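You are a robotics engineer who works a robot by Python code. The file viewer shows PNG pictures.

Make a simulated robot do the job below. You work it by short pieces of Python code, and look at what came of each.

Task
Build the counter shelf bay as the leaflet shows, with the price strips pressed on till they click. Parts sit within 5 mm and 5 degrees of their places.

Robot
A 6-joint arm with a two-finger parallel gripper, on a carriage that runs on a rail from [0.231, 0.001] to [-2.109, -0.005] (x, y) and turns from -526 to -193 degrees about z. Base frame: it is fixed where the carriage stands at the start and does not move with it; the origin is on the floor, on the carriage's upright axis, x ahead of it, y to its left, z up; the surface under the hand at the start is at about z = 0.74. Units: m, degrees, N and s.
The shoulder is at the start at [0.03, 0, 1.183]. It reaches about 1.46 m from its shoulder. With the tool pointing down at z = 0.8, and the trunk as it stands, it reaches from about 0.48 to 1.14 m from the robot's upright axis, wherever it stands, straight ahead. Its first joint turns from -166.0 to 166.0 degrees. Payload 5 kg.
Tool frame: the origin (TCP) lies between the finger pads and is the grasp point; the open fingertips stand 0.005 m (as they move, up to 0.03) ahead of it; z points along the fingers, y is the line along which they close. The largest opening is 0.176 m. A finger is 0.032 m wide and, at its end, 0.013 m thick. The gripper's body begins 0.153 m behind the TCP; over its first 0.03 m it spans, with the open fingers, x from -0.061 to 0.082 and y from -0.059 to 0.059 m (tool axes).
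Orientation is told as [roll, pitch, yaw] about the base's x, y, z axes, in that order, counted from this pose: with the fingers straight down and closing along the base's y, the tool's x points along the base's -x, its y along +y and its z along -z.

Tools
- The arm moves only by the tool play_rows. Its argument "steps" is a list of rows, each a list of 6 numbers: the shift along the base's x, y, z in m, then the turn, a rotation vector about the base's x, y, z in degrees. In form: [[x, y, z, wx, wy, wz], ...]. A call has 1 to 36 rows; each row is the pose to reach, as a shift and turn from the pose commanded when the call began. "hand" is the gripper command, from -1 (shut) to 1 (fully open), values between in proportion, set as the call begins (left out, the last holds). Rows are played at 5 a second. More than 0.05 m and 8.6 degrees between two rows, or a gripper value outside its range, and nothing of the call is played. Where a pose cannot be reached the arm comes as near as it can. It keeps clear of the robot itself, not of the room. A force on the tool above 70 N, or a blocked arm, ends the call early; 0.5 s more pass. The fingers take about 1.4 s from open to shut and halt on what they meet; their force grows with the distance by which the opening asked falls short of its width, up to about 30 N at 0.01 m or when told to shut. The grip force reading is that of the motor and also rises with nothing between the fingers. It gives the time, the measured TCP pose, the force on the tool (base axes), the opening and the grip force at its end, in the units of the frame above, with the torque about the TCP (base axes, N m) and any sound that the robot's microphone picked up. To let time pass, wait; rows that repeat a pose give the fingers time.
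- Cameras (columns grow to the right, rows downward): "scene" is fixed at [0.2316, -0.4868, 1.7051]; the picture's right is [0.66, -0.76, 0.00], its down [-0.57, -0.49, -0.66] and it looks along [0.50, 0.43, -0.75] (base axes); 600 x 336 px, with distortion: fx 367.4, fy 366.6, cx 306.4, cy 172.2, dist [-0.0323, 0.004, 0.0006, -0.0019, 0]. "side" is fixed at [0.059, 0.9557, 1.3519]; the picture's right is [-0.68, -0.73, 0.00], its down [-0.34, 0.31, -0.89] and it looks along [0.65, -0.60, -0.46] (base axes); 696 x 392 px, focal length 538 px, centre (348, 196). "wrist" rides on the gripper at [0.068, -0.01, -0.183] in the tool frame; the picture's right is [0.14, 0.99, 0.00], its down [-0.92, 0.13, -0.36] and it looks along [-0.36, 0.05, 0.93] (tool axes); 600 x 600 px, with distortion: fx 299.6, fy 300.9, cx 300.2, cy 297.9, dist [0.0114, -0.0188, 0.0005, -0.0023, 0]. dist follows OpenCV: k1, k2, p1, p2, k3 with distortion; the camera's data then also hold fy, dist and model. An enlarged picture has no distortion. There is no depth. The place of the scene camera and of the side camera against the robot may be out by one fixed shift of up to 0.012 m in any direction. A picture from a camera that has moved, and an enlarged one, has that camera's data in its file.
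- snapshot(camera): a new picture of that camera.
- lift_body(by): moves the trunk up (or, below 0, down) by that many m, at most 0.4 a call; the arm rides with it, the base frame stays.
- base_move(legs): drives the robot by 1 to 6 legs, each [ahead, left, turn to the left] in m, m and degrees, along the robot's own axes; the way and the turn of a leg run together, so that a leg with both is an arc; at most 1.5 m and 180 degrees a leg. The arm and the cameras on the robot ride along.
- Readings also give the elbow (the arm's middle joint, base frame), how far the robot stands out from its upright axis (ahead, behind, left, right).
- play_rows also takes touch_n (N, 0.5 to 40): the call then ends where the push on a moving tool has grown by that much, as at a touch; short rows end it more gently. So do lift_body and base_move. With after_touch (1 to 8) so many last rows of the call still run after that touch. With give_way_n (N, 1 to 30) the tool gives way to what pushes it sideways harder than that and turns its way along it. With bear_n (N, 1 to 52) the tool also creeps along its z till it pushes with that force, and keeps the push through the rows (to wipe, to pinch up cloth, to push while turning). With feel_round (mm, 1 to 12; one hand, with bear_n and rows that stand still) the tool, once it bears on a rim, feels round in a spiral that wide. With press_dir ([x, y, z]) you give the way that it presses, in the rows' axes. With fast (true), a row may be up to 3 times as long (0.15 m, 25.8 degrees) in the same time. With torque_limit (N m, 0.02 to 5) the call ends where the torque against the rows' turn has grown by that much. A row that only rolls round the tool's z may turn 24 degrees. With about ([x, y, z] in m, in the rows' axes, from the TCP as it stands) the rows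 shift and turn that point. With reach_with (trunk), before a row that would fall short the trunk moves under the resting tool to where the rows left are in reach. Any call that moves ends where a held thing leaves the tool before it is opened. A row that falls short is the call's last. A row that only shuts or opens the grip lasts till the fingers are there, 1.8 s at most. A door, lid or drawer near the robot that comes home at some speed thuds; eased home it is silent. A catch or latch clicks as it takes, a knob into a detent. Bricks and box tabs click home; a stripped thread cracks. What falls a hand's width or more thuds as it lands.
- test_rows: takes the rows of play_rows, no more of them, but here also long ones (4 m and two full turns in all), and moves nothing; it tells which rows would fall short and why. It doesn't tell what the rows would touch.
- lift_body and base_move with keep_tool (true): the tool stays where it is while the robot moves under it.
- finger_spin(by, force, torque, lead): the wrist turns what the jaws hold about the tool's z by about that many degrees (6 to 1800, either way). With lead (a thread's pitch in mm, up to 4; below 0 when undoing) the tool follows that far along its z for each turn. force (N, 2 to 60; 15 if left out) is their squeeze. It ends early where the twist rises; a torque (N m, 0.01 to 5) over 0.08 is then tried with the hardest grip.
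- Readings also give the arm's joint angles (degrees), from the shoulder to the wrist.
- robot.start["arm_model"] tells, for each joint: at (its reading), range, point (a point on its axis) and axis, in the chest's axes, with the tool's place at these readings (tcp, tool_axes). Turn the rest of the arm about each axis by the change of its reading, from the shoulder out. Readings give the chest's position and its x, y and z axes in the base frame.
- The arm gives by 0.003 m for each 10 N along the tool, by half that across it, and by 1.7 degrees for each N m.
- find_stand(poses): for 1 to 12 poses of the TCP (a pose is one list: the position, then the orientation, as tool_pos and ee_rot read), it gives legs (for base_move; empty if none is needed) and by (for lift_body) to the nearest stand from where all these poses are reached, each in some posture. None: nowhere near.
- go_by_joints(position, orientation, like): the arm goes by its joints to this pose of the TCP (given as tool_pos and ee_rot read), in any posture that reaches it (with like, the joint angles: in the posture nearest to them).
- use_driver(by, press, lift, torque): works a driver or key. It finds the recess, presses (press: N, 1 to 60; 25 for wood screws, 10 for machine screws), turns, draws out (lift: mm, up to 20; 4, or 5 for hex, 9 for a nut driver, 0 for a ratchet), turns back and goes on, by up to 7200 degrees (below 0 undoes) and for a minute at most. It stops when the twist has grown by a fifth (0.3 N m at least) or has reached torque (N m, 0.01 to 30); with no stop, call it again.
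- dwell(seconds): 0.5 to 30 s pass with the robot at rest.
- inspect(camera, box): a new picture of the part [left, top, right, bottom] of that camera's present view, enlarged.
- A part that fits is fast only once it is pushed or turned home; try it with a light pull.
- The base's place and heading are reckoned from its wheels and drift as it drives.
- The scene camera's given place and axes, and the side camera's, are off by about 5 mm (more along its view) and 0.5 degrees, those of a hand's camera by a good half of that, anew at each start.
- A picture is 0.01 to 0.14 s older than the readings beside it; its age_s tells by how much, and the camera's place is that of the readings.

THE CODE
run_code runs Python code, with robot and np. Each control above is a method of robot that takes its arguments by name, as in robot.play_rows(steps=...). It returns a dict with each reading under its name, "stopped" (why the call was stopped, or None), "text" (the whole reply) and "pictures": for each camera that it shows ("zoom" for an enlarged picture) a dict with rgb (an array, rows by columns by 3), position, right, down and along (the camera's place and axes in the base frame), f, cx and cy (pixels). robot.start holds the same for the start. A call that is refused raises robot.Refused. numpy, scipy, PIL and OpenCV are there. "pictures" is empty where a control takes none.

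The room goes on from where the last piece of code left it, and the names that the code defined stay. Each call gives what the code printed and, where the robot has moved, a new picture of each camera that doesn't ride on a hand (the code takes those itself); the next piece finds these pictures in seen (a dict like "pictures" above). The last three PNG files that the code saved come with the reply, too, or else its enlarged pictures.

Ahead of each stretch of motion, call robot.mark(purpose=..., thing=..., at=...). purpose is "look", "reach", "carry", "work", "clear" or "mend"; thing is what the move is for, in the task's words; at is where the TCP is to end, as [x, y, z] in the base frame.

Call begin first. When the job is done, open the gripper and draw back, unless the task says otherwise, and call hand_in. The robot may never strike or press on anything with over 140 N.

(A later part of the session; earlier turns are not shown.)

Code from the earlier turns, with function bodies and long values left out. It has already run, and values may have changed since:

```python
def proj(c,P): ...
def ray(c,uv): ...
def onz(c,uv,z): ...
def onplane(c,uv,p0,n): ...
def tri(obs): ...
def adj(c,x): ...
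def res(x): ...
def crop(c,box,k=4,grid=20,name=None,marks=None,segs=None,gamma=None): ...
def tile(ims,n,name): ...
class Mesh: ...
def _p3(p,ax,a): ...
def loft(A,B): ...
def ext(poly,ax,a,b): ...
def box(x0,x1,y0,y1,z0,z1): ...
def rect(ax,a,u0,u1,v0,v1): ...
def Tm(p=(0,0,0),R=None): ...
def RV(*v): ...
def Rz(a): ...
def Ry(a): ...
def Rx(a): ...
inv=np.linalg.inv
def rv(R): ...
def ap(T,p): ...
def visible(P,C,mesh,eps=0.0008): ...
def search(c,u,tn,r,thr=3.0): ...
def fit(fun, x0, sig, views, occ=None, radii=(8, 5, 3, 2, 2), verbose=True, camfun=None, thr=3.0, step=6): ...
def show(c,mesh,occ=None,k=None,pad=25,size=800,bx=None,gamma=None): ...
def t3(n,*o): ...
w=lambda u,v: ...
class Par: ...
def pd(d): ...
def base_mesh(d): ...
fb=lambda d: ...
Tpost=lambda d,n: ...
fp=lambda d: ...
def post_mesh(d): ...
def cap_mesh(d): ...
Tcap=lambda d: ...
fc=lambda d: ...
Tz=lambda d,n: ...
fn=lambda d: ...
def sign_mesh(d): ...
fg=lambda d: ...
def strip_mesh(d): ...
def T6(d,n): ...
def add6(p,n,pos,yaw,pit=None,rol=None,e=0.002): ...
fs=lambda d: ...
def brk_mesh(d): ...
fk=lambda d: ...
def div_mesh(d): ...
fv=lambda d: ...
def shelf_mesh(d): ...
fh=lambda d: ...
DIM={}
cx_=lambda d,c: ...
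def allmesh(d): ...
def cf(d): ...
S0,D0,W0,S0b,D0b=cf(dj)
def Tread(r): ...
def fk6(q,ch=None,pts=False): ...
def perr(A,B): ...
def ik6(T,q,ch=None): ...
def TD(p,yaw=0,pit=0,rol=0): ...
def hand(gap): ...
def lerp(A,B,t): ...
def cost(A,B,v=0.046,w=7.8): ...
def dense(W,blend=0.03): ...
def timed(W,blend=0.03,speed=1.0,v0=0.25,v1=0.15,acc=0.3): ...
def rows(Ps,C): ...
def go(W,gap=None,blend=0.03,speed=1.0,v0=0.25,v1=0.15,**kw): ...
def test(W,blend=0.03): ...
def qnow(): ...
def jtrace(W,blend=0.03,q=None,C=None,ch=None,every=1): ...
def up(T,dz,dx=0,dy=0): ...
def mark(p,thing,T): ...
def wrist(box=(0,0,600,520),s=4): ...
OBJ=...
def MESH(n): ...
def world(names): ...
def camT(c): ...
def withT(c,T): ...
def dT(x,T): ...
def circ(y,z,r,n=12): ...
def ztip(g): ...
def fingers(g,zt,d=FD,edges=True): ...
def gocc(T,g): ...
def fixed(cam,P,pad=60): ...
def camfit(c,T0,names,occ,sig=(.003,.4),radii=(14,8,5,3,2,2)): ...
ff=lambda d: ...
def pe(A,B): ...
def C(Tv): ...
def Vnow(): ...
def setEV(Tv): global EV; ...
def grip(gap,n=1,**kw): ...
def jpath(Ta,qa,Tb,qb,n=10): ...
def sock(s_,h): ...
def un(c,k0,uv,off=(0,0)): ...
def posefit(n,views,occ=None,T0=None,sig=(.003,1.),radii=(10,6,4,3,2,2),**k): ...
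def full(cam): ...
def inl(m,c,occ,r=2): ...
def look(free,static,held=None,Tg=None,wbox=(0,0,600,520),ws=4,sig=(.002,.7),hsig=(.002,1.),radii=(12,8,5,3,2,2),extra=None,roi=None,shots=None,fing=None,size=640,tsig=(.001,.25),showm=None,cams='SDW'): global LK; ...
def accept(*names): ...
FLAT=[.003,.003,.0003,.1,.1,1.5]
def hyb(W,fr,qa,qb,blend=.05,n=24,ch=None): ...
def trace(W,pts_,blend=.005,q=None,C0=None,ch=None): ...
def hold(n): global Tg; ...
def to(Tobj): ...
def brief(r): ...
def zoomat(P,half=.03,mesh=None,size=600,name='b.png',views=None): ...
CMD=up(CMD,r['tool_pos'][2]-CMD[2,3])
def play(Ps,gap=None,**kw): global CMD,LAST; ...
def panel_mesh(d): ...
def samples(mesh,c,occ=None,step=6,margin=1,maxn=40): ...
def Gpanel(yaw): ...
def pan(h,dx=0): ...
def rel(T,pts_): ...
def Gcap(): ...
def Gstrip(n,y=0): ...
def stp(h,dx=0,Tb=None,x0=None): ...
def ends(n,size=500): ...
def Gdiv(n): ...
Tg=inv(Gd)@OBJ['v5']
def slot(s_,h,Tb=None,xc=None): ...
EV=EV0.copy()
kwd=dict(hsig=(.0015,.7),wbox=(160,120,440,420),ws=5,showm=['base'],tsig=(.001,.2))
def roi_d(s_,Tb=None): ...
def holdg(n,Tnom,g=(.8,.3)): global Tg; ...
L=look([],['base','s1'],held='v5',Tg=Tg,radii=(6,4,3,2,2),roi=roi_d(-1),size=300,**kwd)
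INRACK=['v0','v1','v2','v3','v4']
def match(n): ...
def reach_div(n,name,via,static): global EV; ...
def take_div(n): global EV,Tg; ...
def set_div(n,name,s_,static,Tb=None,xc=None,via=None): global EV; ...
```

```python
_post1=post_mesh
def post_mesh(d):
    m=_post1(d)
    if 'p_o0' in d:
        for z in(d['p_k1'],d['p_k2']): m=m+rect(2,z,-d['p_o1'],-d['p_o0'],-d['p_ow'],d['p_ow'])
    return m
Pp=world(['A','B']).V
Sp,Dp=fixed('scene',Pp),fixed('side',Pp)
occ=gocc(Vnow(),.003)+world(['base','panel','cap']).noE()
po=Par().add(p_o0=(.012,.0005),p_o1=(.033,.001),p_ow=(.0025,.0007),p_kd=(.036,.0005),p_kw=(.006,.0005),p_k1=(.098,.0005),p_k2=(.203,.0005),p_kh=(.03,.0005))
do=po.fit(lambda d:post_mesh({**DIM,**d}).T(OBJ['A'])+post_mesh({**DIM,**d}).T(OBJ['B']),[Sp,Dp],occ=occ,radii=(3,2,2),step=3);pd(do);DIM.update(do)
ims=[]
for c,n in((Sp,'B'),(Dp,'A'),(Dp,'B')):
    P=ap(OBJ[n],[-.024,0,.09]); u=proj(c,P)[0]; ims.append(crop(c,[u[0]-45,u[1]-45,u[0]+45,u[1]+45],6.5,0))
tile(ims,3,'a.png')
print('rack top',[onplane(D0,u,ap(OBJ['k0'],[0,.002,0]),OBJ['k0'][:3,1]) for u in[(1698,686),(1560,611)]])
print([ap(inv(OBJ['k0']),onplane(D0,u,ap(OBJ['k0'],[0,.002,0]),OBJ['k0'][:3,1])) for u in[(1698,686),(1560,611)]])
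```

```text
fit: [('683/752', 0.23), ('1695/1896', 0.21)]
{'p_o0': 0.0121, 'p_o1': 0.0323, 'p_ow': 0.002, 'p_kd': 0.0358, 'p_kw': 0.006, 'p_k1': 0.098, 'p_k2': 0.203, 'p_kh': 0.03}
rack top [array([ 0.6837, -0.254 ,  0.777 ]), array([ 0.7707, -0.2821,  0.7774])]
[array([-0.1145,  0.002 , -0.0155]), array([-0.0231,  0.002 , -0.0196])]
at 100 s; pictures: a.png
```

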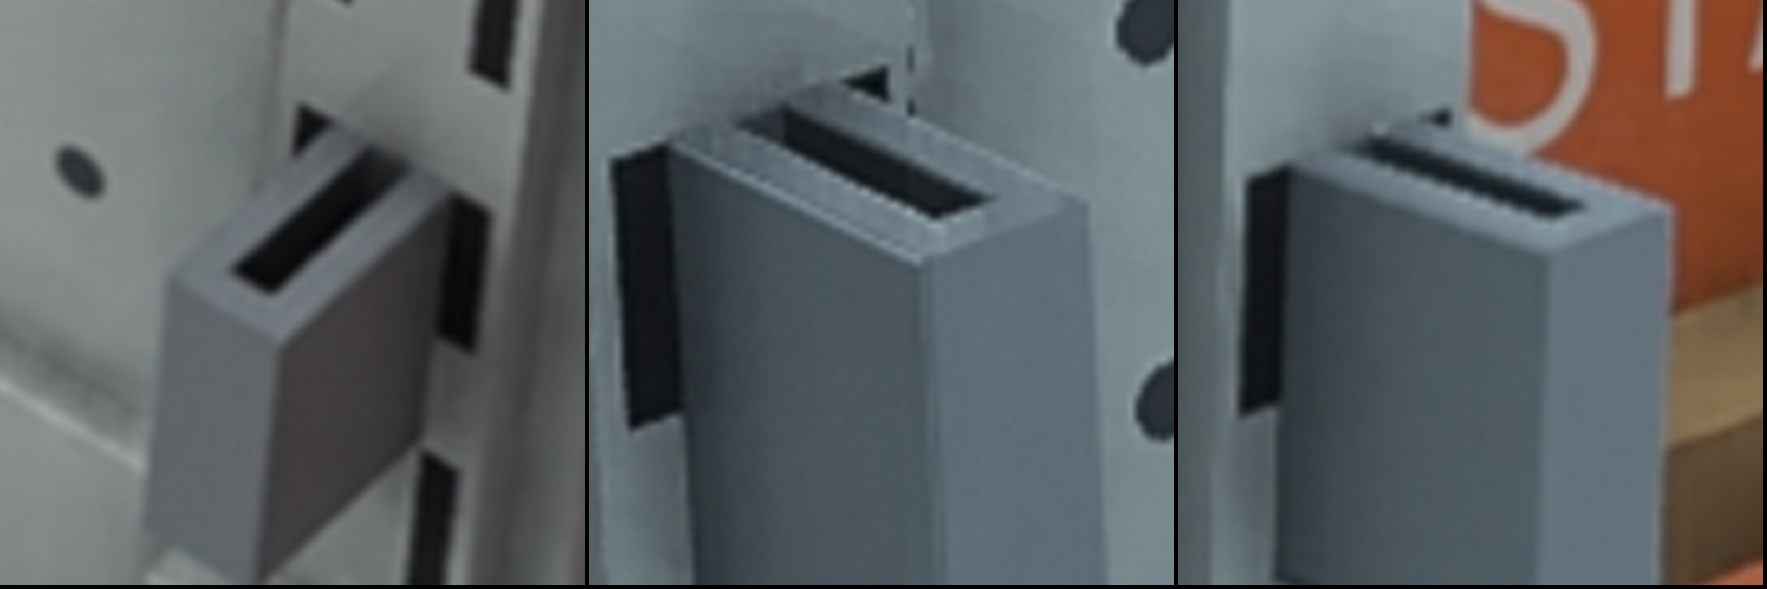

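```python
BR=['k0','k1','k2','k3']
def Gbrk(n): return OBJ[n]@TD([-.088,0,-.0135+ztip(.004)],0)
def reach_brk(n,name,via):
    global EV
    EV=np.array([-.0007,-.0015,0,0,0,.1])
    H=C(up(Gbrk(n),.04))
    mark('reach',name,C(Gbrk(n)))
    Wp=hyb([CMD]+via+[up(H,.04),H],[0]+[0]*len(via)+[1,1],qnow(),[20,46,112,0,19,-3],n=20,blend=.03)
    go(Wp,blend=.005,gap=.019)
    look([n],['base','s1']+[k for k in BR if k!=n],sig=(.0015,.8),wbox=(60,60,600,480),size=500); print('match',match(n))
mark('clear','second divider',up(CMD,.04))
grip(.019)
reach_brk('k0','first bracket',[up(CMD,.075)])
```

```text
t 100.2 pos [0.8769, 0.1901, 0.8181] F [-0.2, -1.2, -0.4] M [-0.02, 0.01, 0.0] gap 0.0189 grip 0.0 q [-12.7, 55.6, 0.0, 89.7, -0.5, 34.4, 12.8]
   | mean force: [0.26, 0.02, 0.54]
   meas-cmd mm [-0.1  0.1 -0.1] deg [-0.02 -0.12  0.2 ]
t 103.8 pos [0.7061, -0.263, 0.8492] F [0.5, -0.5, 0.6] M [0.01, -0.03, -0.03] gap 0.0189 grip 0.0 q [21.5, 45.9, 0.0, 112.9, 1.8, 18.4, -5.2]
   meas-cmd mm [-1.4 -0.9  0.6] deg [ 0.08 -0.15  0.01]
 fit: [('236/267', 0.27), ('251/304', 0.23), ('688/1007', 0.53)]
  tool V [ 0.707  -0.265   0.8483] vs prior [ 0.34 -0.35 -0.63  0.14  0.04 -0.02] sd [0.07 0.09 0.11 0.05 0.04 0.02]
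   k0 d [ 0.05  0.18  0.18 -0.13  0.    0.02] sd [0.17 0.11 0.25 0.18 0.16 0.06] match ['47/53', '81/87', '209/237']
   static base ['4/4', '-', '153/165'];   static s1 ['-', '-', '65/98'];   static k1 ['82/96', '49/59', '61/100'];   static k2 ['57/63', '50/54', '110/152'];   static k3 ['11/11', '44/56', '141/171'];
match 0.8938992042440318
at 104 s; pictures: scene, side, a.png
```

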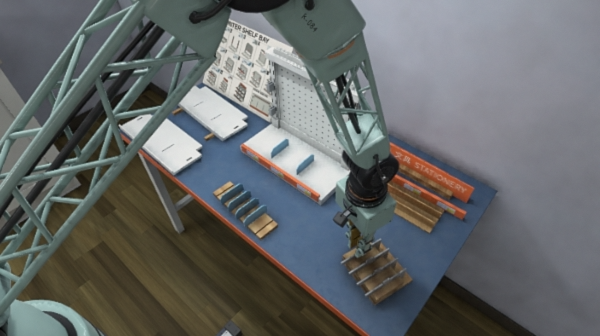

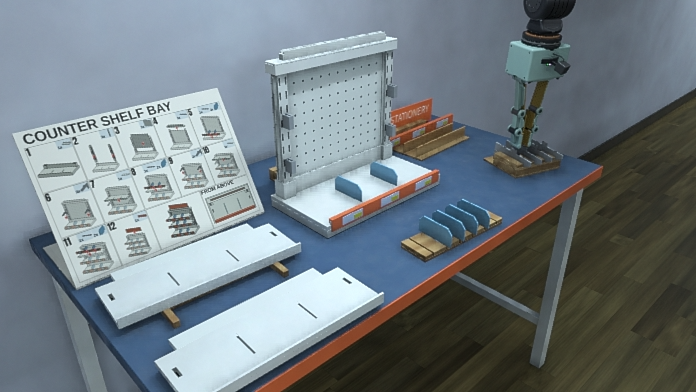

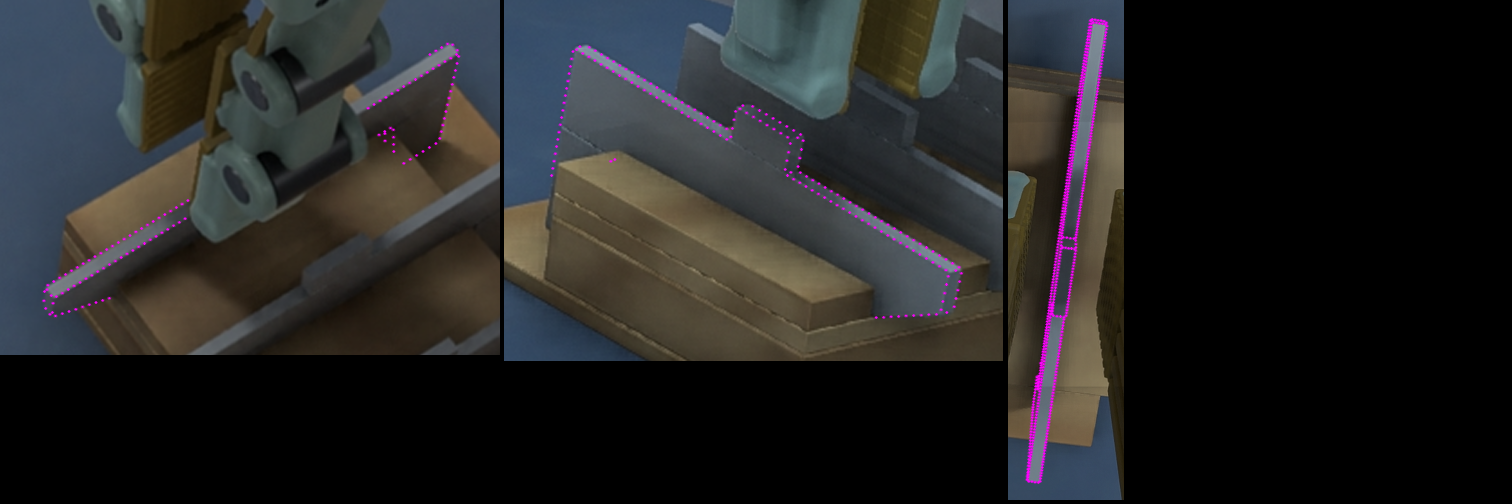

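```python
def take_brk(n):
    global Tg
    assert match(n)>.7
    accept(n); G=Gbrk(n)
    go(C(G),speed=.3,v1=.1)
    r=grip(0.0)
    Tg=inv(G)@OBJ[n]; BR.remove(n)
    assert 0.002<r['finger_gap']<0.006
def pocket(post,lev,h,dx=0): return OBJ[post]@Tm([-.012+dx,0,DIM['p_k1' if lev==0 else 'p_k2']+DIM['k_h']+h])
kwb=dict(hsig=(.0015,.7),wbox=(120,60,480,520),ws=4,tsig=(.001,.2))
def lookb(n,post,lev,static,Tn,radii=(6,4,3,2,2),size=400):
    look([],static,held=n,Tg=Tg,radii=radii,roi=ap(pocket(post,lev,0),[[0,.04,-.09],[0,-.04,-.09],[0,0,.1]]),size=size,**kwb)
    tip=ap(inv(pocket(post,lev,0))@LK['P'][n],[0,0,-DIM['k_H']])*1000+[0,0,DIM['k_h']*1000]
    e_=pe(Tn,LK['P'][n]); print('err',e_,'hook tip vs mouth',tip.round(2),'match',round(match(n),2)); return e_
for n,s_ in(('A',1),('B',-1)): OBJ[n]=lerp(OBJ[n],sock(s_,0),.7)
take_brk('k0')
mark('carry','first bracket',to(pocket('A',0,0)))
EV=np.array([-.0007,-.0015,0.0005,0.05,0.05,.1])
go([up(CMD,.11),to(pocket('A',0,.042,-.06)),to(pocket('A',0,.037,-.004))],blend=[.05,.05],speed=.9,v0=.15,v1=.06)
lookb('k0','A',0,['base','A','panel','s1'],pocket('A',0,.037,-.004),radii=(12,8,5,3,2,2),size=640)
zoomat(ap(LK['P']['k0'],[-.01,0,-.045]),.03,size=640,views=LK['views'][:2])
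```

```text
EV [-0.54 -2.84 -0.27  0.19 -0.05  0.03]
t 105.1 pos [0.7078, -0.2616, 0.8083] F [-0.2, 0.6, 0.9] M [-0.03, -0.06, -0.01] gap 0.0189 grip 0.2 q [21.0, 49.1, 0.0, 112.8, -0.7, 15.2, -2.4]
   meas-cmd mm [ 0.4 -1.  -0.7] deg [-0.3  -0.08 -0.11]
t 105.8 pos [0.7078, -0.2616, 0.8082] F [0.3, -0.2, 1.4] M [-0.01, 0.0, 0.05] gap 0.0041 grip 25.4 q [21.0, 49.1, 0.0, 112.9, -0.8, 15.1, -2.3]
   | mean force: [-0.01, 0.15, 0.83]
   meas-cmd mm [ 0.4 -1.  -0.8] deg [-0.14  0.08 -0.11]
t 110.5 pos [0.8726, 0.2935, 0.9419] F [-0.6, 0.2, -0.6] M [0.03, 0.02, 0.0] gap 0.0041 grip 25.7 q [-19.2, 49.6, 0.0, 84.5, 0.0, 45.9, 19.2]
   meas-cmd mm [-1.5 -1.6  0. ] deg [ 0.04  0.15 -0.06]
 fit: [('432/525', 0.27), ('711/836', 0.33), ('451/627', 0.24)]
  tool V [0.8735 0.2926 0.9417] vs prior [ 0.33  0.46 -0.36  0.07 -0.12 -0.01] sd [0.2  0.07 0.15 0.03 0.07 0.05]
   k0 d [-0.56 -0.02 -0.05 -0.12  0.21 -0.02] sd [0.17 0.1  0.3  0.21 0.15 0.05] match ['62/66', '94/104', '110/137']
   static base ['69/77', '148/159', '58/92'];   static A ['261/321', '477/514', '242/335'];   static panel ['52/61', '59/59', '6/12'];   static s1 ['-', '-', '51/51'];
err [-0.46 -1.16 -0.6  -0.07  0.15 -0.12] hook tip vs mouth [-4.6  -1.22  6.99] match 0.87
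at 110 s; pictures: scene, side, a.png, b.png
```

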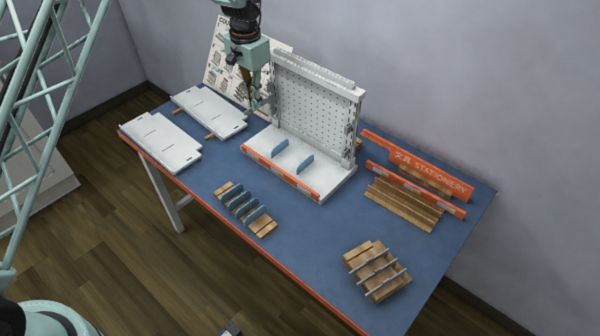

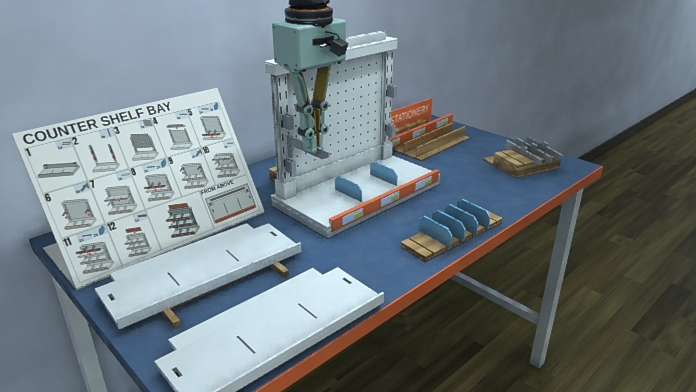

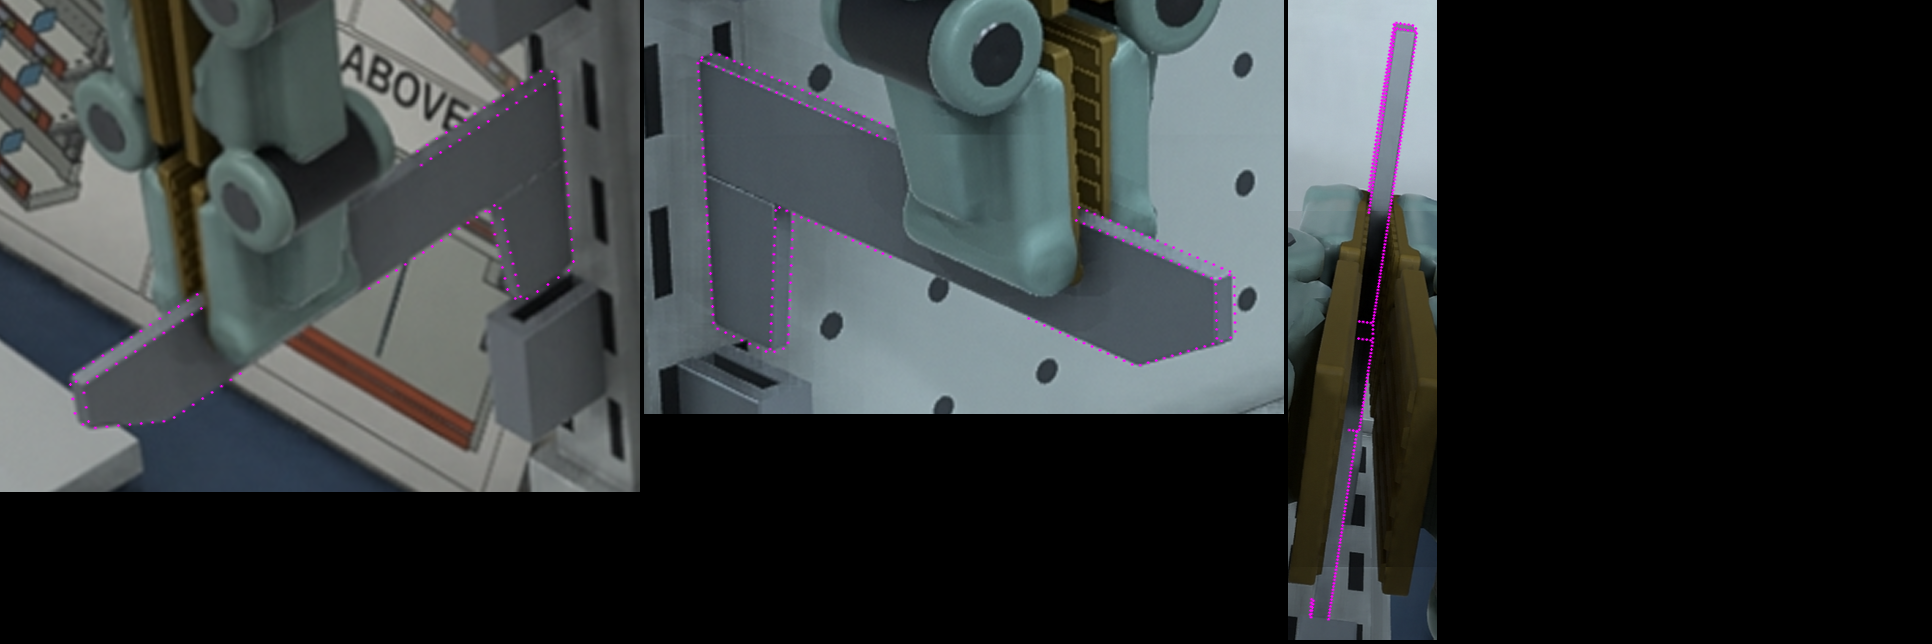

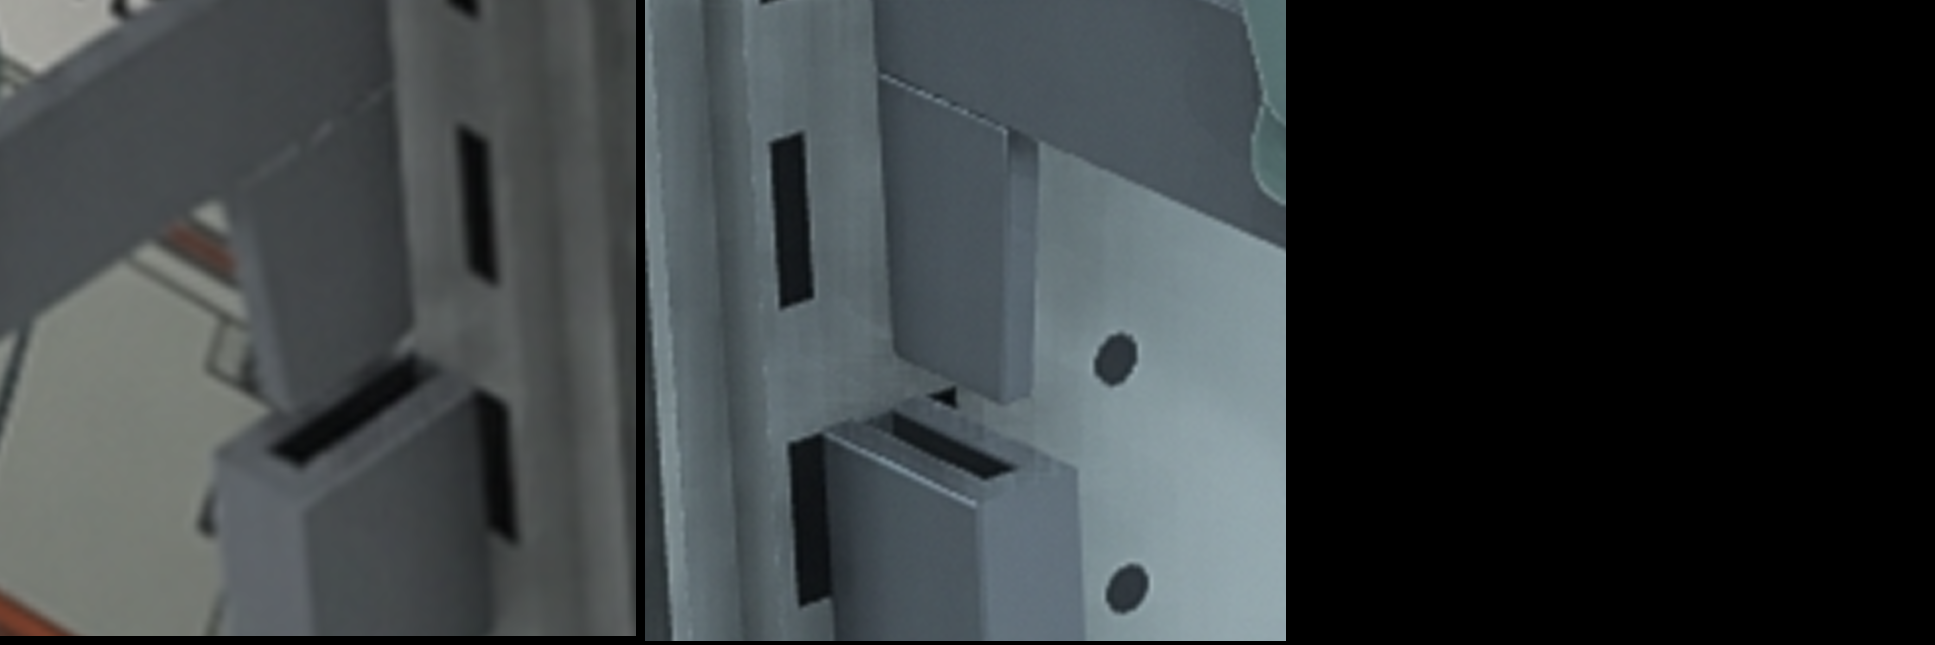

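```python
st=['base','A','panel','s1']; n='k0'; Pk=lambda h,dx=0:pocket('A',0,h,dx)
holdg(n,Pk(.037,-.004),(.8,.3))
go([to(Pk(.031,-.0015))],speed=.1,v0=.04,v1=.03)
e_=lookb(n,'A',0,st,Pk(.031,-.0015))
assert np.abs(e_[:2]).max()<1.4
holdg(n,Pk(.031,-.0015),(.8,.3))
r=go([to(Pk(.030,-.0015)),to(Pk(.02,-.0012)),to(Pk(.008,-.0003)),to(Pk(-.003,-.0002))],blend=.0005,speed=.1,v0=.02,v1=.04,touch_n=3)
e_=lookb(n,'A',0,st,Pk(0),radii=(8,6,4,3,2,2),size=500)
```

```text
EV [-0.62 -2.5  -0.14  0.11 -0.01 -0.  ]
t 111.4 pos [0.8764, 0.2945, 0.9362] F [-0.9, 0.8, 0.2] M [0.0, 0.0, -0.02] gap 0.0041 grip 25.9 q [-19.2, 50.1, 0.0, 84.1, 0.0, 45.7, 19.3]
   meas-cmd mm [-0.6 -1.5 -0.2] deg [ 0.02  0.19 -0.1 ]
 fit: [('415/519', 0.24), ('690/804', 0.33), ('468/647', 0.24)]
  tool V [0.8762 0.2934 0.9355] vs prior [-0.38  0.68 -0.73  0.02 -0.09  0.01] sd [0.2  0.06 0.14 0.03 0.08 0.04]
   k0 d [-0.1  -0.25  0.26 -0.04  0.04 -0.09] sd [0.17 0.11 0.3  0.22 0.15 0.06] match ['57/66', '93/104', '103/144']
   static base ['71/77', '146/155', '58/91'];   static A ['252/315', '453/486', '242/328'];   static panel ['53/61', '59/59', '5/8'];   static s1 ['-', '-', '76/76'];
err [-0.21 -0.43 -0.56 -0.08  0.07 -0.13] hook tip vs mouth [-1.78 -0.5   1.03] match 0.81
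EV [-0.72 -2.6  -0.91  0.07  0.02 -0.05]
t 113.7 pos [0.8759, 0.2953, 0.906] F [-0.6, 0.3, 1.3] M [0.0, -0.06, 0.0] gap 0.0041 grip 25.6 q [-19.2, 52.0, 0.0, 84.4, 0.0, 43.4, 19.3]
   | stopped in row 8: the force on the tool changed by as much as was asked; the commanded pose now lies on the row's line, as far along as the tool got
   meas-cmd mm [-2.5 -1.  -0. ] deg [-0.   -0.09 -0.24]
 fit: [('381/486', 0.29), ('589/699', 0.4), ('427/667', 0.44)]
  tool V [0.877  0.2939 0.9057] vs prior [0.18 0.6  0.03 0.1  0.24 0.05] sd [0.19 0.06 0.16 0.03 0.09 0.04]
   k0 d [ 0.37 -0.06 -0.4   0.01 -0.36 -0.1 ] sd [0.19 0.09 0.35 0.24 0.18 0.05] match ['45/48', '68/74', '119/151']
   static base ['70/77', '142/150', '54/85'];   static A ['234/300', '400/433', '214/354'];   static panel ['52/61', '42/42', '5/6'];   static s1 ['-', '-', '48/71'];
err [-0.56  0.05 -0.01  0.07 -0.18 -0.16] hook tip vs mouth [ -0.39   0.11 -29.42] match 0.85
at 114 s; pictures: scene, side, a.png
```

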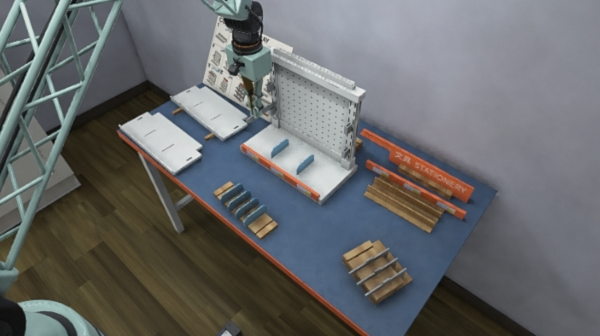

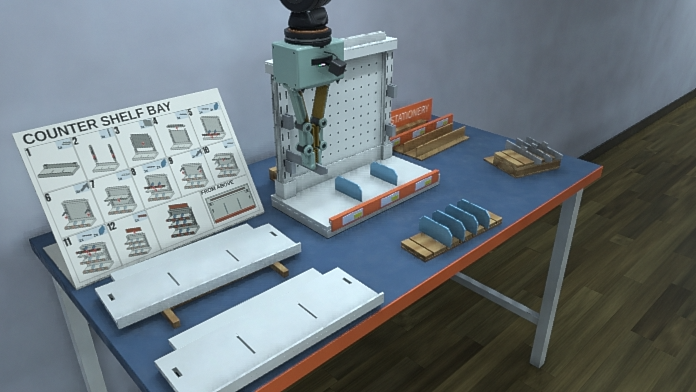

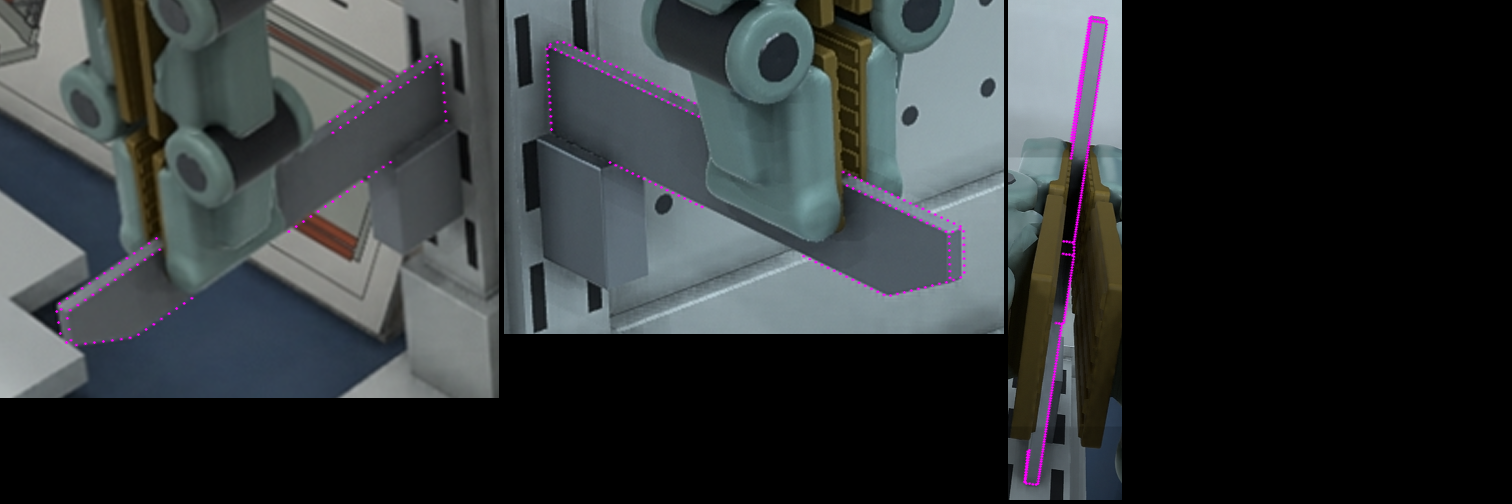

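```python
OBJ['k0']=LK['P']['k0']
mark('clear','first bracket',up(CMD,.04))
grip(.019)
reach_brk('k1','second bracket',[up(CMD,.055,-.015)])
Tk=posefit('k0',[fixed('scene',world(['k0']).V),fixed('side',world(['k0']).V)],world(['A','base','panel']),radii=(8,5,3,2)); print(pe(pocket('A',0,0),Tk)); OBJ['k0']=Tk
```

```text
t 114.3 pos [0.8759, 0.2952, 0.906] F [0.3, 0.5, 0.2] M [-0.02, -0.04, 0.01] gap 0.0189 grip 0.0 q [-19.2, 52.0, 0.0, 84.4, 0.0, 43.4, 19.3]
   | mean force: [-0.03, 0.11, 0.08]
   meas-cmd mm [-2.5 -1.1 -0. ] deg [-0.   -0.09 -0.24]
t 118.3 pos [0.695, -0.2984, 0.8484] F [0.7, -0.5, -0.2] M [0.04, 0.02, -0.04] gap 0.0189 grip 0.0 q [25.0, 46.1, 0.0, 112.2, 5.8, 19.3, -12.5]
   meas-cmd mm [-1.4 -1.7 -0.2] deg [0.3  0.01 0.02]
 fit: [('202/241', 0.24), ('210/247', 0.23), ('597/865', 0.54)]
  tool V [ 0.6959 -0.2998  0.8481] vs prior [ 0.37 -0.14 -0.41  0.12  0.08  0.03] sd [0.1  0.11 0.2  0.06 0.04 0.02]
   k1 d [ 0.02  0.11  0.12 -1.18  0.35 -0.02] sd [0.18 0.12 0.26 0.2  0.17 0.06] match ['37/44', '82/87', '197/238']
   static base ['-', '-', '203/220'];   static s1 ['-', '-', '29/66'];   static k2 ['79/95', '55/59', '87/99'];   static k3 ['54/62', '47/53', '112/158'];
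match 0.8563685636856369
 fit: [('91/107', 0.17), ('129/154', 0.32)]
   k0 moved [-0.1   0.27  0.42 -0.74 -0.29  0.03] sd [0.26 0.22 0.21 0.51 0.14 0.14]
[-0.65  0.31  0.41 -0.67 -0.48 -0.13]
at 118 s; pictures: scene, side, a.png
```

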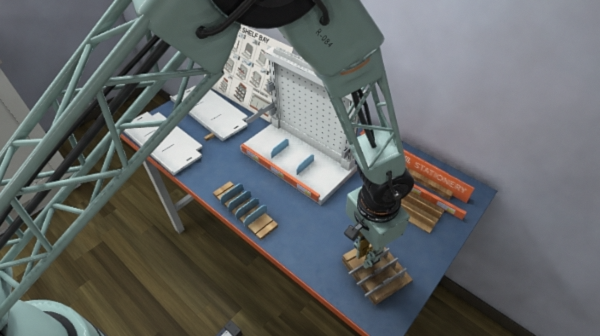

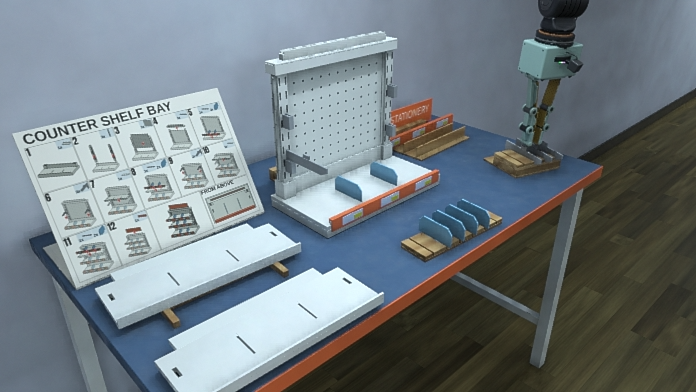

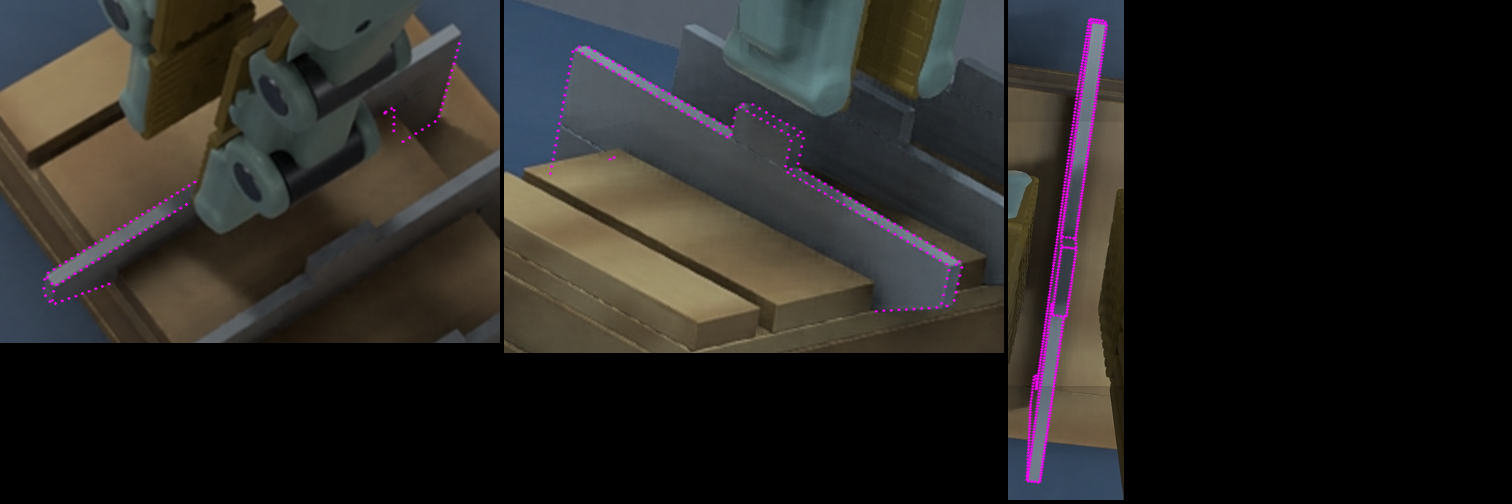

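```python
def set_brk(n,name,post,lev,st,via=None):
    global EV
    Pk=lambda h,dx=0:pocket(post,lev,h,dx)
    mark('carry',name,to(Pk(0)))
    EV=np.array([-.0007,-.002,0.0,0.05,0.05,.05])
    go((via or [up(CMD,.11)])+[to(Pk(.041,-.05)),to(Pk(.036,-.004))],blend=.05,speed=.9,v0=.15,v1=.06)
    e_=lookb(n,post,lev,st,Pk(.036,-.004),radii=(12,8,5,3,2,2))
    assert match(n)>.65 and np.abs(e_[:3]).max()<4
    holdg(n,Pk(.036,-.004),(.9,.3))
    go([to(Pk(.0312,-.0015))],speed=.1,v0=.04,v1=.03)
    e_=lookb(n,post,lev,st,Pk(.0312,-.0015))
    assert np.abs(e_[:2]).max()<1.4
    holdg(n,Pk(.0312,-.0015),(.8,.3))
    go([to(Pk(.030,-.0015)),to(Pk(.02,-.0012)),to(Pk(.008,-.0004)),to(Pk(-.003,-.0004))],blend=.0005,speed=.1,v0=.02,v1=.04,touch_n=3)
    e_=lookb(n,post,lev,st,Pk(0),radii=(8,6,4,3,2,2),size=500)
    OBJ[n]=LK['P'][n]
take_brk('k1')
set_brk('k1','second bracket','B',0,['base','B','panel','s1','v5'])
```

```text
EV [-0.5  -3.16 -0.54  0.3   0.09  0.08]
t 119.5 pos [0.6944, -0.295, 0.807] F [-0.3, 0.3, -0.5] M [0.0, -0.02, 0.01] gap 0.0189 grip 0.0 q [24.1, 49.3, 0.0, 112.5, 1.1, 15.4, -7.3]
   meas-cmd mm [-1.9 -0.3 -2.2] deg [0.2  0.05 0.04]
t 120.3 pos [0.6943, -0.2952, 0.807] F [-0.2, -0.2, 0.5] M [-0.02, 0.01, 0.01] gap 0.0038 grip 26.2 q [24.1, 49.2, 0.0, 112.5, 1.0, 15.4, -7.2]
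   | mean force: [0.07, 0.07, 0.14]
   meas-cmd mm [-2.  -0.5 -2.2] deg [ 0.2   0.05 -0.06]
t 123.7 pos [0.8731, -0.036, 0.9399] F [0.0, 0.8, -0.3] M [0.01, -0.04, 0.0] gap 0.0038 grip 25.6 q [2.5, 46.4, 0.0, 92.6, 0.1, 40.8, -2.5]
   meas-cmd mm [-1.2 -1.5 -1.4] deg [ 0.03 -0.16 -0.11]
 fit: [('460/562', 0.25), ('604/676', 0.31), ('526/696', 0.35)]
  tool V [ 0.8743 -0.0369  0.94  ] vs prior [ 0.76  0.66 -0.52  0.11 -0.1  -0.04] sd [0.19 0.07 0.14 0.03 0.07 0.05]
   k1 d [-0.01 -0.03  1.17 -0.24  0.17 -0.05] sd [0.17 0.12 0.31 0.23 0.16 0.06] match ['55/57', '99/112', '83/115']
   static base ['110/121', '88/90', '77/85'];   static B ['250/323', '391/406', '239/327'];   static panel ['22/30', '49/49', '1/10'];   static s1 ['-', '-', '49/50'];   static v5 ['31/31', '5/19', '99/109'];
err [ 0.73 -0.63  0.13 -0.15 -0.06 -0.18] hook tip vs mouth [-3.22 -0.77  6.72] match 0.83
EV [-0.02 -2.41 -1.39  0.14 -0.18 -0.09]
t 124.4 pos [0.8745, -0.035, 0.9356] F [0.2, -0.5, -0.6] M [0.0, 0.02, -0.01] gap 0.0038 grip 25.6 q [2.4, 46.8, 0.0, 92.4, 0.1, 40.7, -2.4]
   meas-cmd mm [-1.7 -1.  -0.8] deg [-0.12 -0.08 -0.16]
 fit: [('445/554', 0.27), ('595/658', 0.31), ('537/687', 0.32)]
  tool V [ 0.8759 -0.0357  0.9353] vs prior [ 0.47  1.27 -0.09  0.09 -0.04 -0.  ] sd [0.19 0.06 0.13 0.03 0.07 0.04]
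   k1 d [ 0.05 -0.07  0.08 -0.08 -0.09 -0.13] sd [0.17 0.12 0.31 0.23 0.16 0.06] match ['48/56', '102/111', '82/118']
   static base ['107/117', '87/90', '74/80'];   static B ['257/324', '382/393', '226/298'];   static panel ['17/28', '45/45', '1/10'];   static s1 ['-', '-', '71/72'];   static v5 ['29/29', '5/19', '98/109'];
err [-0.24  0.61  0.3  -0.15 -0.07 -0.18] hook tip vs mouth [-1.67  0.47  2.09] match 0.81
EV [-0.31 -1.65 -1.15  0.07 -0.16 -0.13]
t 126.8 pos [0.8779, -0.0349, 0.9044] F [0.6, -0.2, -0.6] M [-0.02, -0.06, 0.0] gap 0.0038 grip 25.5 q [2.4, 48.8, 0.0, 92.7, 0.1, 38.4, -2.4]
   | stopped in row 8: the force on the tool changed by as much as was asked; the commanded pose now lies on the row's line, as far along as the tool got
   meas-cmd mm [ 0.4 -0.3 -0. ] deg [-0.06 -0.2  -0.31]
 fit: [('382/470', 0.33), ('540/610', 0.35), ('544/728', 0.28)]
  tool V [ 0.8775 -0.0365  0.9037] vs prior [-0.32  0.31 -0.22  0.07 -0.01  0.08] sd [0.17 0.05 0.12 0.03 0.08 0.04]
   k1 d [-0.09  0.14  0.25  0.08 -0.21 -0.1 ] sd [0.18 0.09 0.33 0.25 0.18 0.05] match ['40/43', '76/84', '90/128']
   static base ['112/120', '89/90', '55/64'];   static B ['203/254', '354/376', '232/340'];   static panel ['18/22', '41/41', '4/6'];   static s1 ['2/2', '-', '65/67'];   static v5 ['28/29', '5/19', '110/124'];
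err [-0.11 -0.17  0.19  0.08 -0.24 -0.13] hook tip vs mouth [  0.1   -0.1  -29.22] match 0.81
at 127 s; pictures: scene, side, a.png
```

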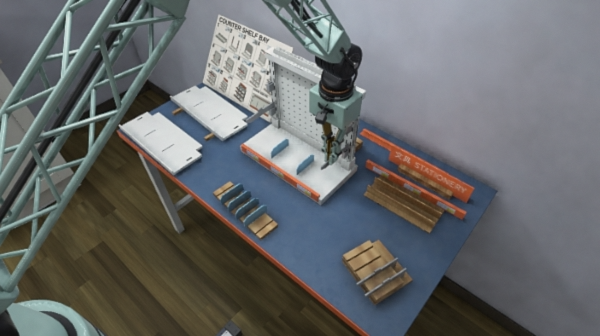

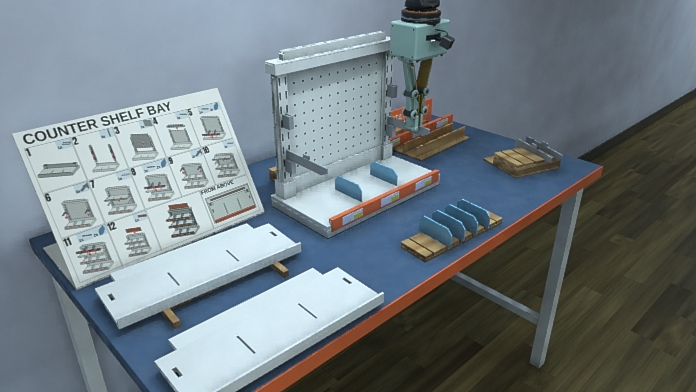

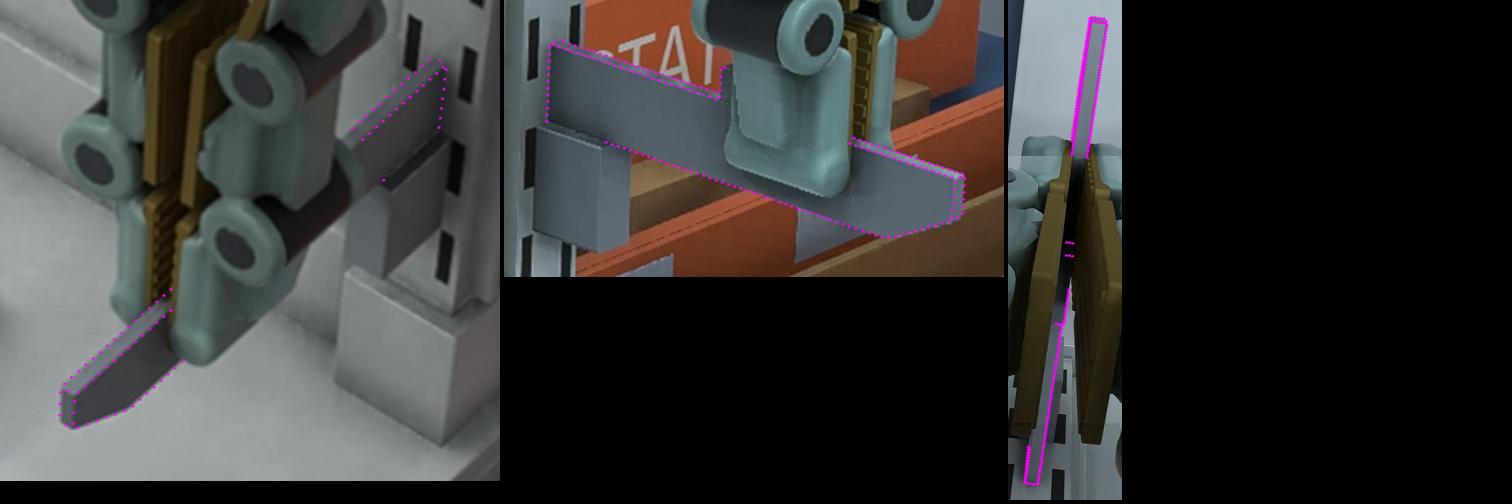

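```python
HX=(DIM['h_x0']+DIM['h_x2'])/2; HD=DIM['h_x2']-DIM['h_x0']; print(HX,HD,ztip(HD))
def Gsh(n): return OBJ[n]@TD([HX,0,-.0125+ztip(HD)],90)
mark('clear','second bracket',up(CMD,.04))
grip(.019)
EV=np.array([-.0007,-.0012,0,0,0,.1])
H=C(up(Gsh('h0'),.05))
mark('reach','lower shelf',C(Gsh('h0')))
go([up(CMD,.05,-.015)],v1=.6)
Wp=hyb([CMD,Tm([.76,.15,.97]),up(H,.07),H],[0,.35,1,1],qnow(),[-43,55,95,0,30,-45],n=24,blend=.06)
go(Wp,blend=.005,gap=.172,v0=.6)
L=look(['h0'],['h1','base','s1','v1'],sig=FLAT)
for n,post in(('k0','A'),('k1','B')):
    P=world([n]).V; OBJ[n]=posefit(n,[fixed('scene',P),fixed('side',P)],world([post,'base','panel'])+gocc(Vnow(),.172),radii=(6,4,3,2)); print(n,pe(pocket(post,0,0),OBJ[n]),rel(OBJ[n],[[-.07,0,.009],[-.138,0,0]]))
```

```text
-0.0030849990165439517 0.1518669167245511 0.013995066304866563
t 127.8 pos [0.8781, -0.035, 0.9043] F [-0.6, -0.1, -0.7] M [0.02, 0.0, 0.02] gap 0.0187 grip 0.0 q [2.4, 48.8, 0.0, 92.6, 0.1, 38.4, -2.4]
   | mean force: [0.44, -0.08, -0.49]
   meas-cmd mm [ 0.6 -0.4 -0.1] deg [-0.06 -0.2  -0.21]
t 128.9 pos [0.8607, -0.0356, 0.9535] F [-0.7, 0.6, -0.3] M [0.04, 0.0, -0.01] gap 0.0187 grip 0.0 q [2.5, 44.8, 0.0, 94.4, 0.1, 40.7, -2.5]
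   meas-cmd mm [-1.8 -1.  -0.9] deg [-0.06 -0.2  -0.21]
t 133.0 pos [0.6444, 0.5764, 0.8158] F [0.4, 1.8, 0.0] M [0.0, -0.03, 0.0] gap 0.1725 grip 0.0 q [-43.3, 54.5, 0.0, 93.5, -0.4, 32.0, -44.9]
   meas-cmd mm [-0.5 -1.4 -0.7] deg [-0.21 -0.19 -0.05]
 fit: [('425/544', 0.11), ('563/717', 0.09), ('663/782', 0.26)]
  tool V [0.6432 0.5767 0.8159] vs prior [-1.38  1.62 -0.14  0.01 -0.03  0.07] sd [0.08 0.07 0.08 0.03 0.04 0.02]
   h0 d [ 0.01 -0.01 -0.01 -0.    0.01 -0.  ] sd [0.06 0.04 0.07 0.02 0.04 0.02] match ['270/323', '357/419', '473/488']
   static h1 ['127/173', '154/190', '167/211'];   static base ['-', '39/40', '-'];   static s1 ['-', '21/22', '-'];   static v1 ['-', '-', '-'];
 fit: [('92/107', 0.15), ('76/101', 0.28)]
   k0 moved [-0.26  0.04  0.07  0.11 -0.24  0.13] sd [0.29 0.33 0.33 0.61 0.2  0.21]
k0 [-0.92  0.36  0.47 -0.56 -0.72 -0.01] [[ -83.01  165.44  128.4 ]
 [-150.9   165.34  118.55]]
 fit: [('100/115', 0.28), ('131/148', 0.3)]
   k1 moved [-0.74  0.09  0.13 -0.   -0.53 -0.03] sd [0.26 0.24 0.2  0.55 0.13 0.16]
k1 [-0.86 -0.07  0.31  0.08 -0.77 -0.15] [[ -83.   -165.01  128.15]
 [-150.88 -164.94  118.25]]
at 133 s; pictures: scene, side, a.png
```

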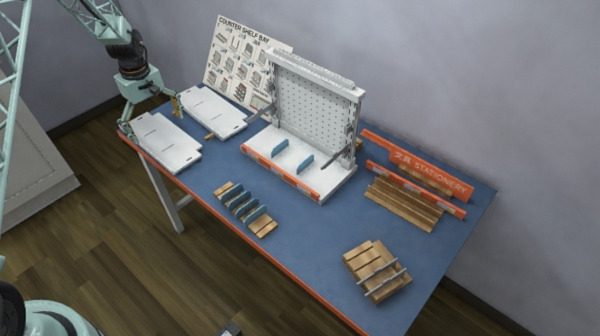

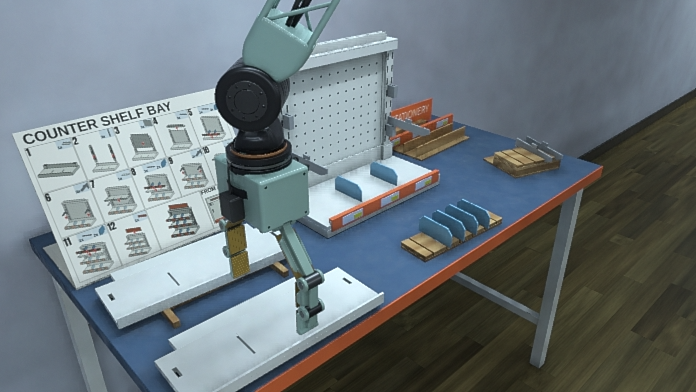

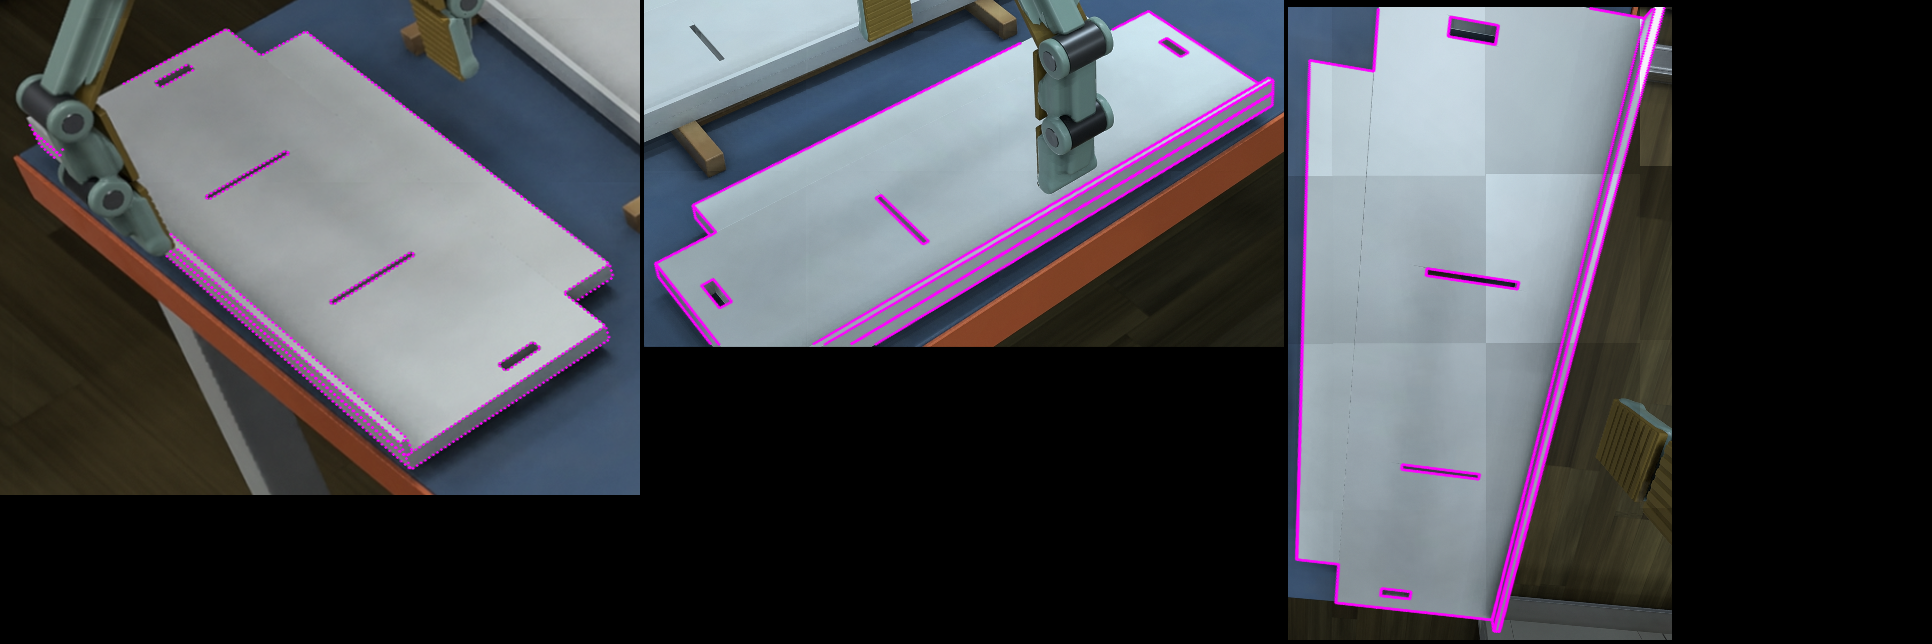

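```python
assert match('h0')>.7
accept('h0'); G=Gsh('h0')
mark('reach','lower shelf',C(G))
go(C(G),speed=.4,v1=.1)
r=grip(0.0)
Tg=inv(G)@OBJ['h0']
Pf=fingers(.152,ztip(.152)).T(Vnow()).V; Pf=Pf[Pf[:,2]<.9]
a,b=fixed('scene',Pf),fixed('side',Pf)
tile([show(c,fingers(.152,ztip(.152)).T(Vnow()),size=800,pad=130) for c in(a,b)],2,'a.png')
```

```text
EV [-1.73 -1.07 -0.57 -0.11 -0.14  0.08]
t 134.2 pos [0.6454, 0.5764, 0.7675] F [-0.3, 0.0, -0.9] M [0.07, 0.04, 0.01] gap 0.1721 grip 0.0 q [-43.0, 58.0, 0.0, 92.7, 0.7, 29.4, -46.1]
   meas-cmd mm [-0.6 -1.3  0.4] deg [0.1  0.04 0.04]
t 135.3 pos [0.6453, 0.5764, 0.7674] F [-0.9, 0.5, 0.1] M [0.0, 0.01, 0.05] gap 0.152 grip 29.6 q [-43.0, 58.0, 0.0, 92.8, 0.7, 29.3, -46.1]
   | mean force: [-0.17, 0.2, 0.1]
   meas-cmd mm [-0.7 -1.3  0.3] deg [0.1  0.04 0.04]
at 135 s; pictures: scene, side, a.png
```

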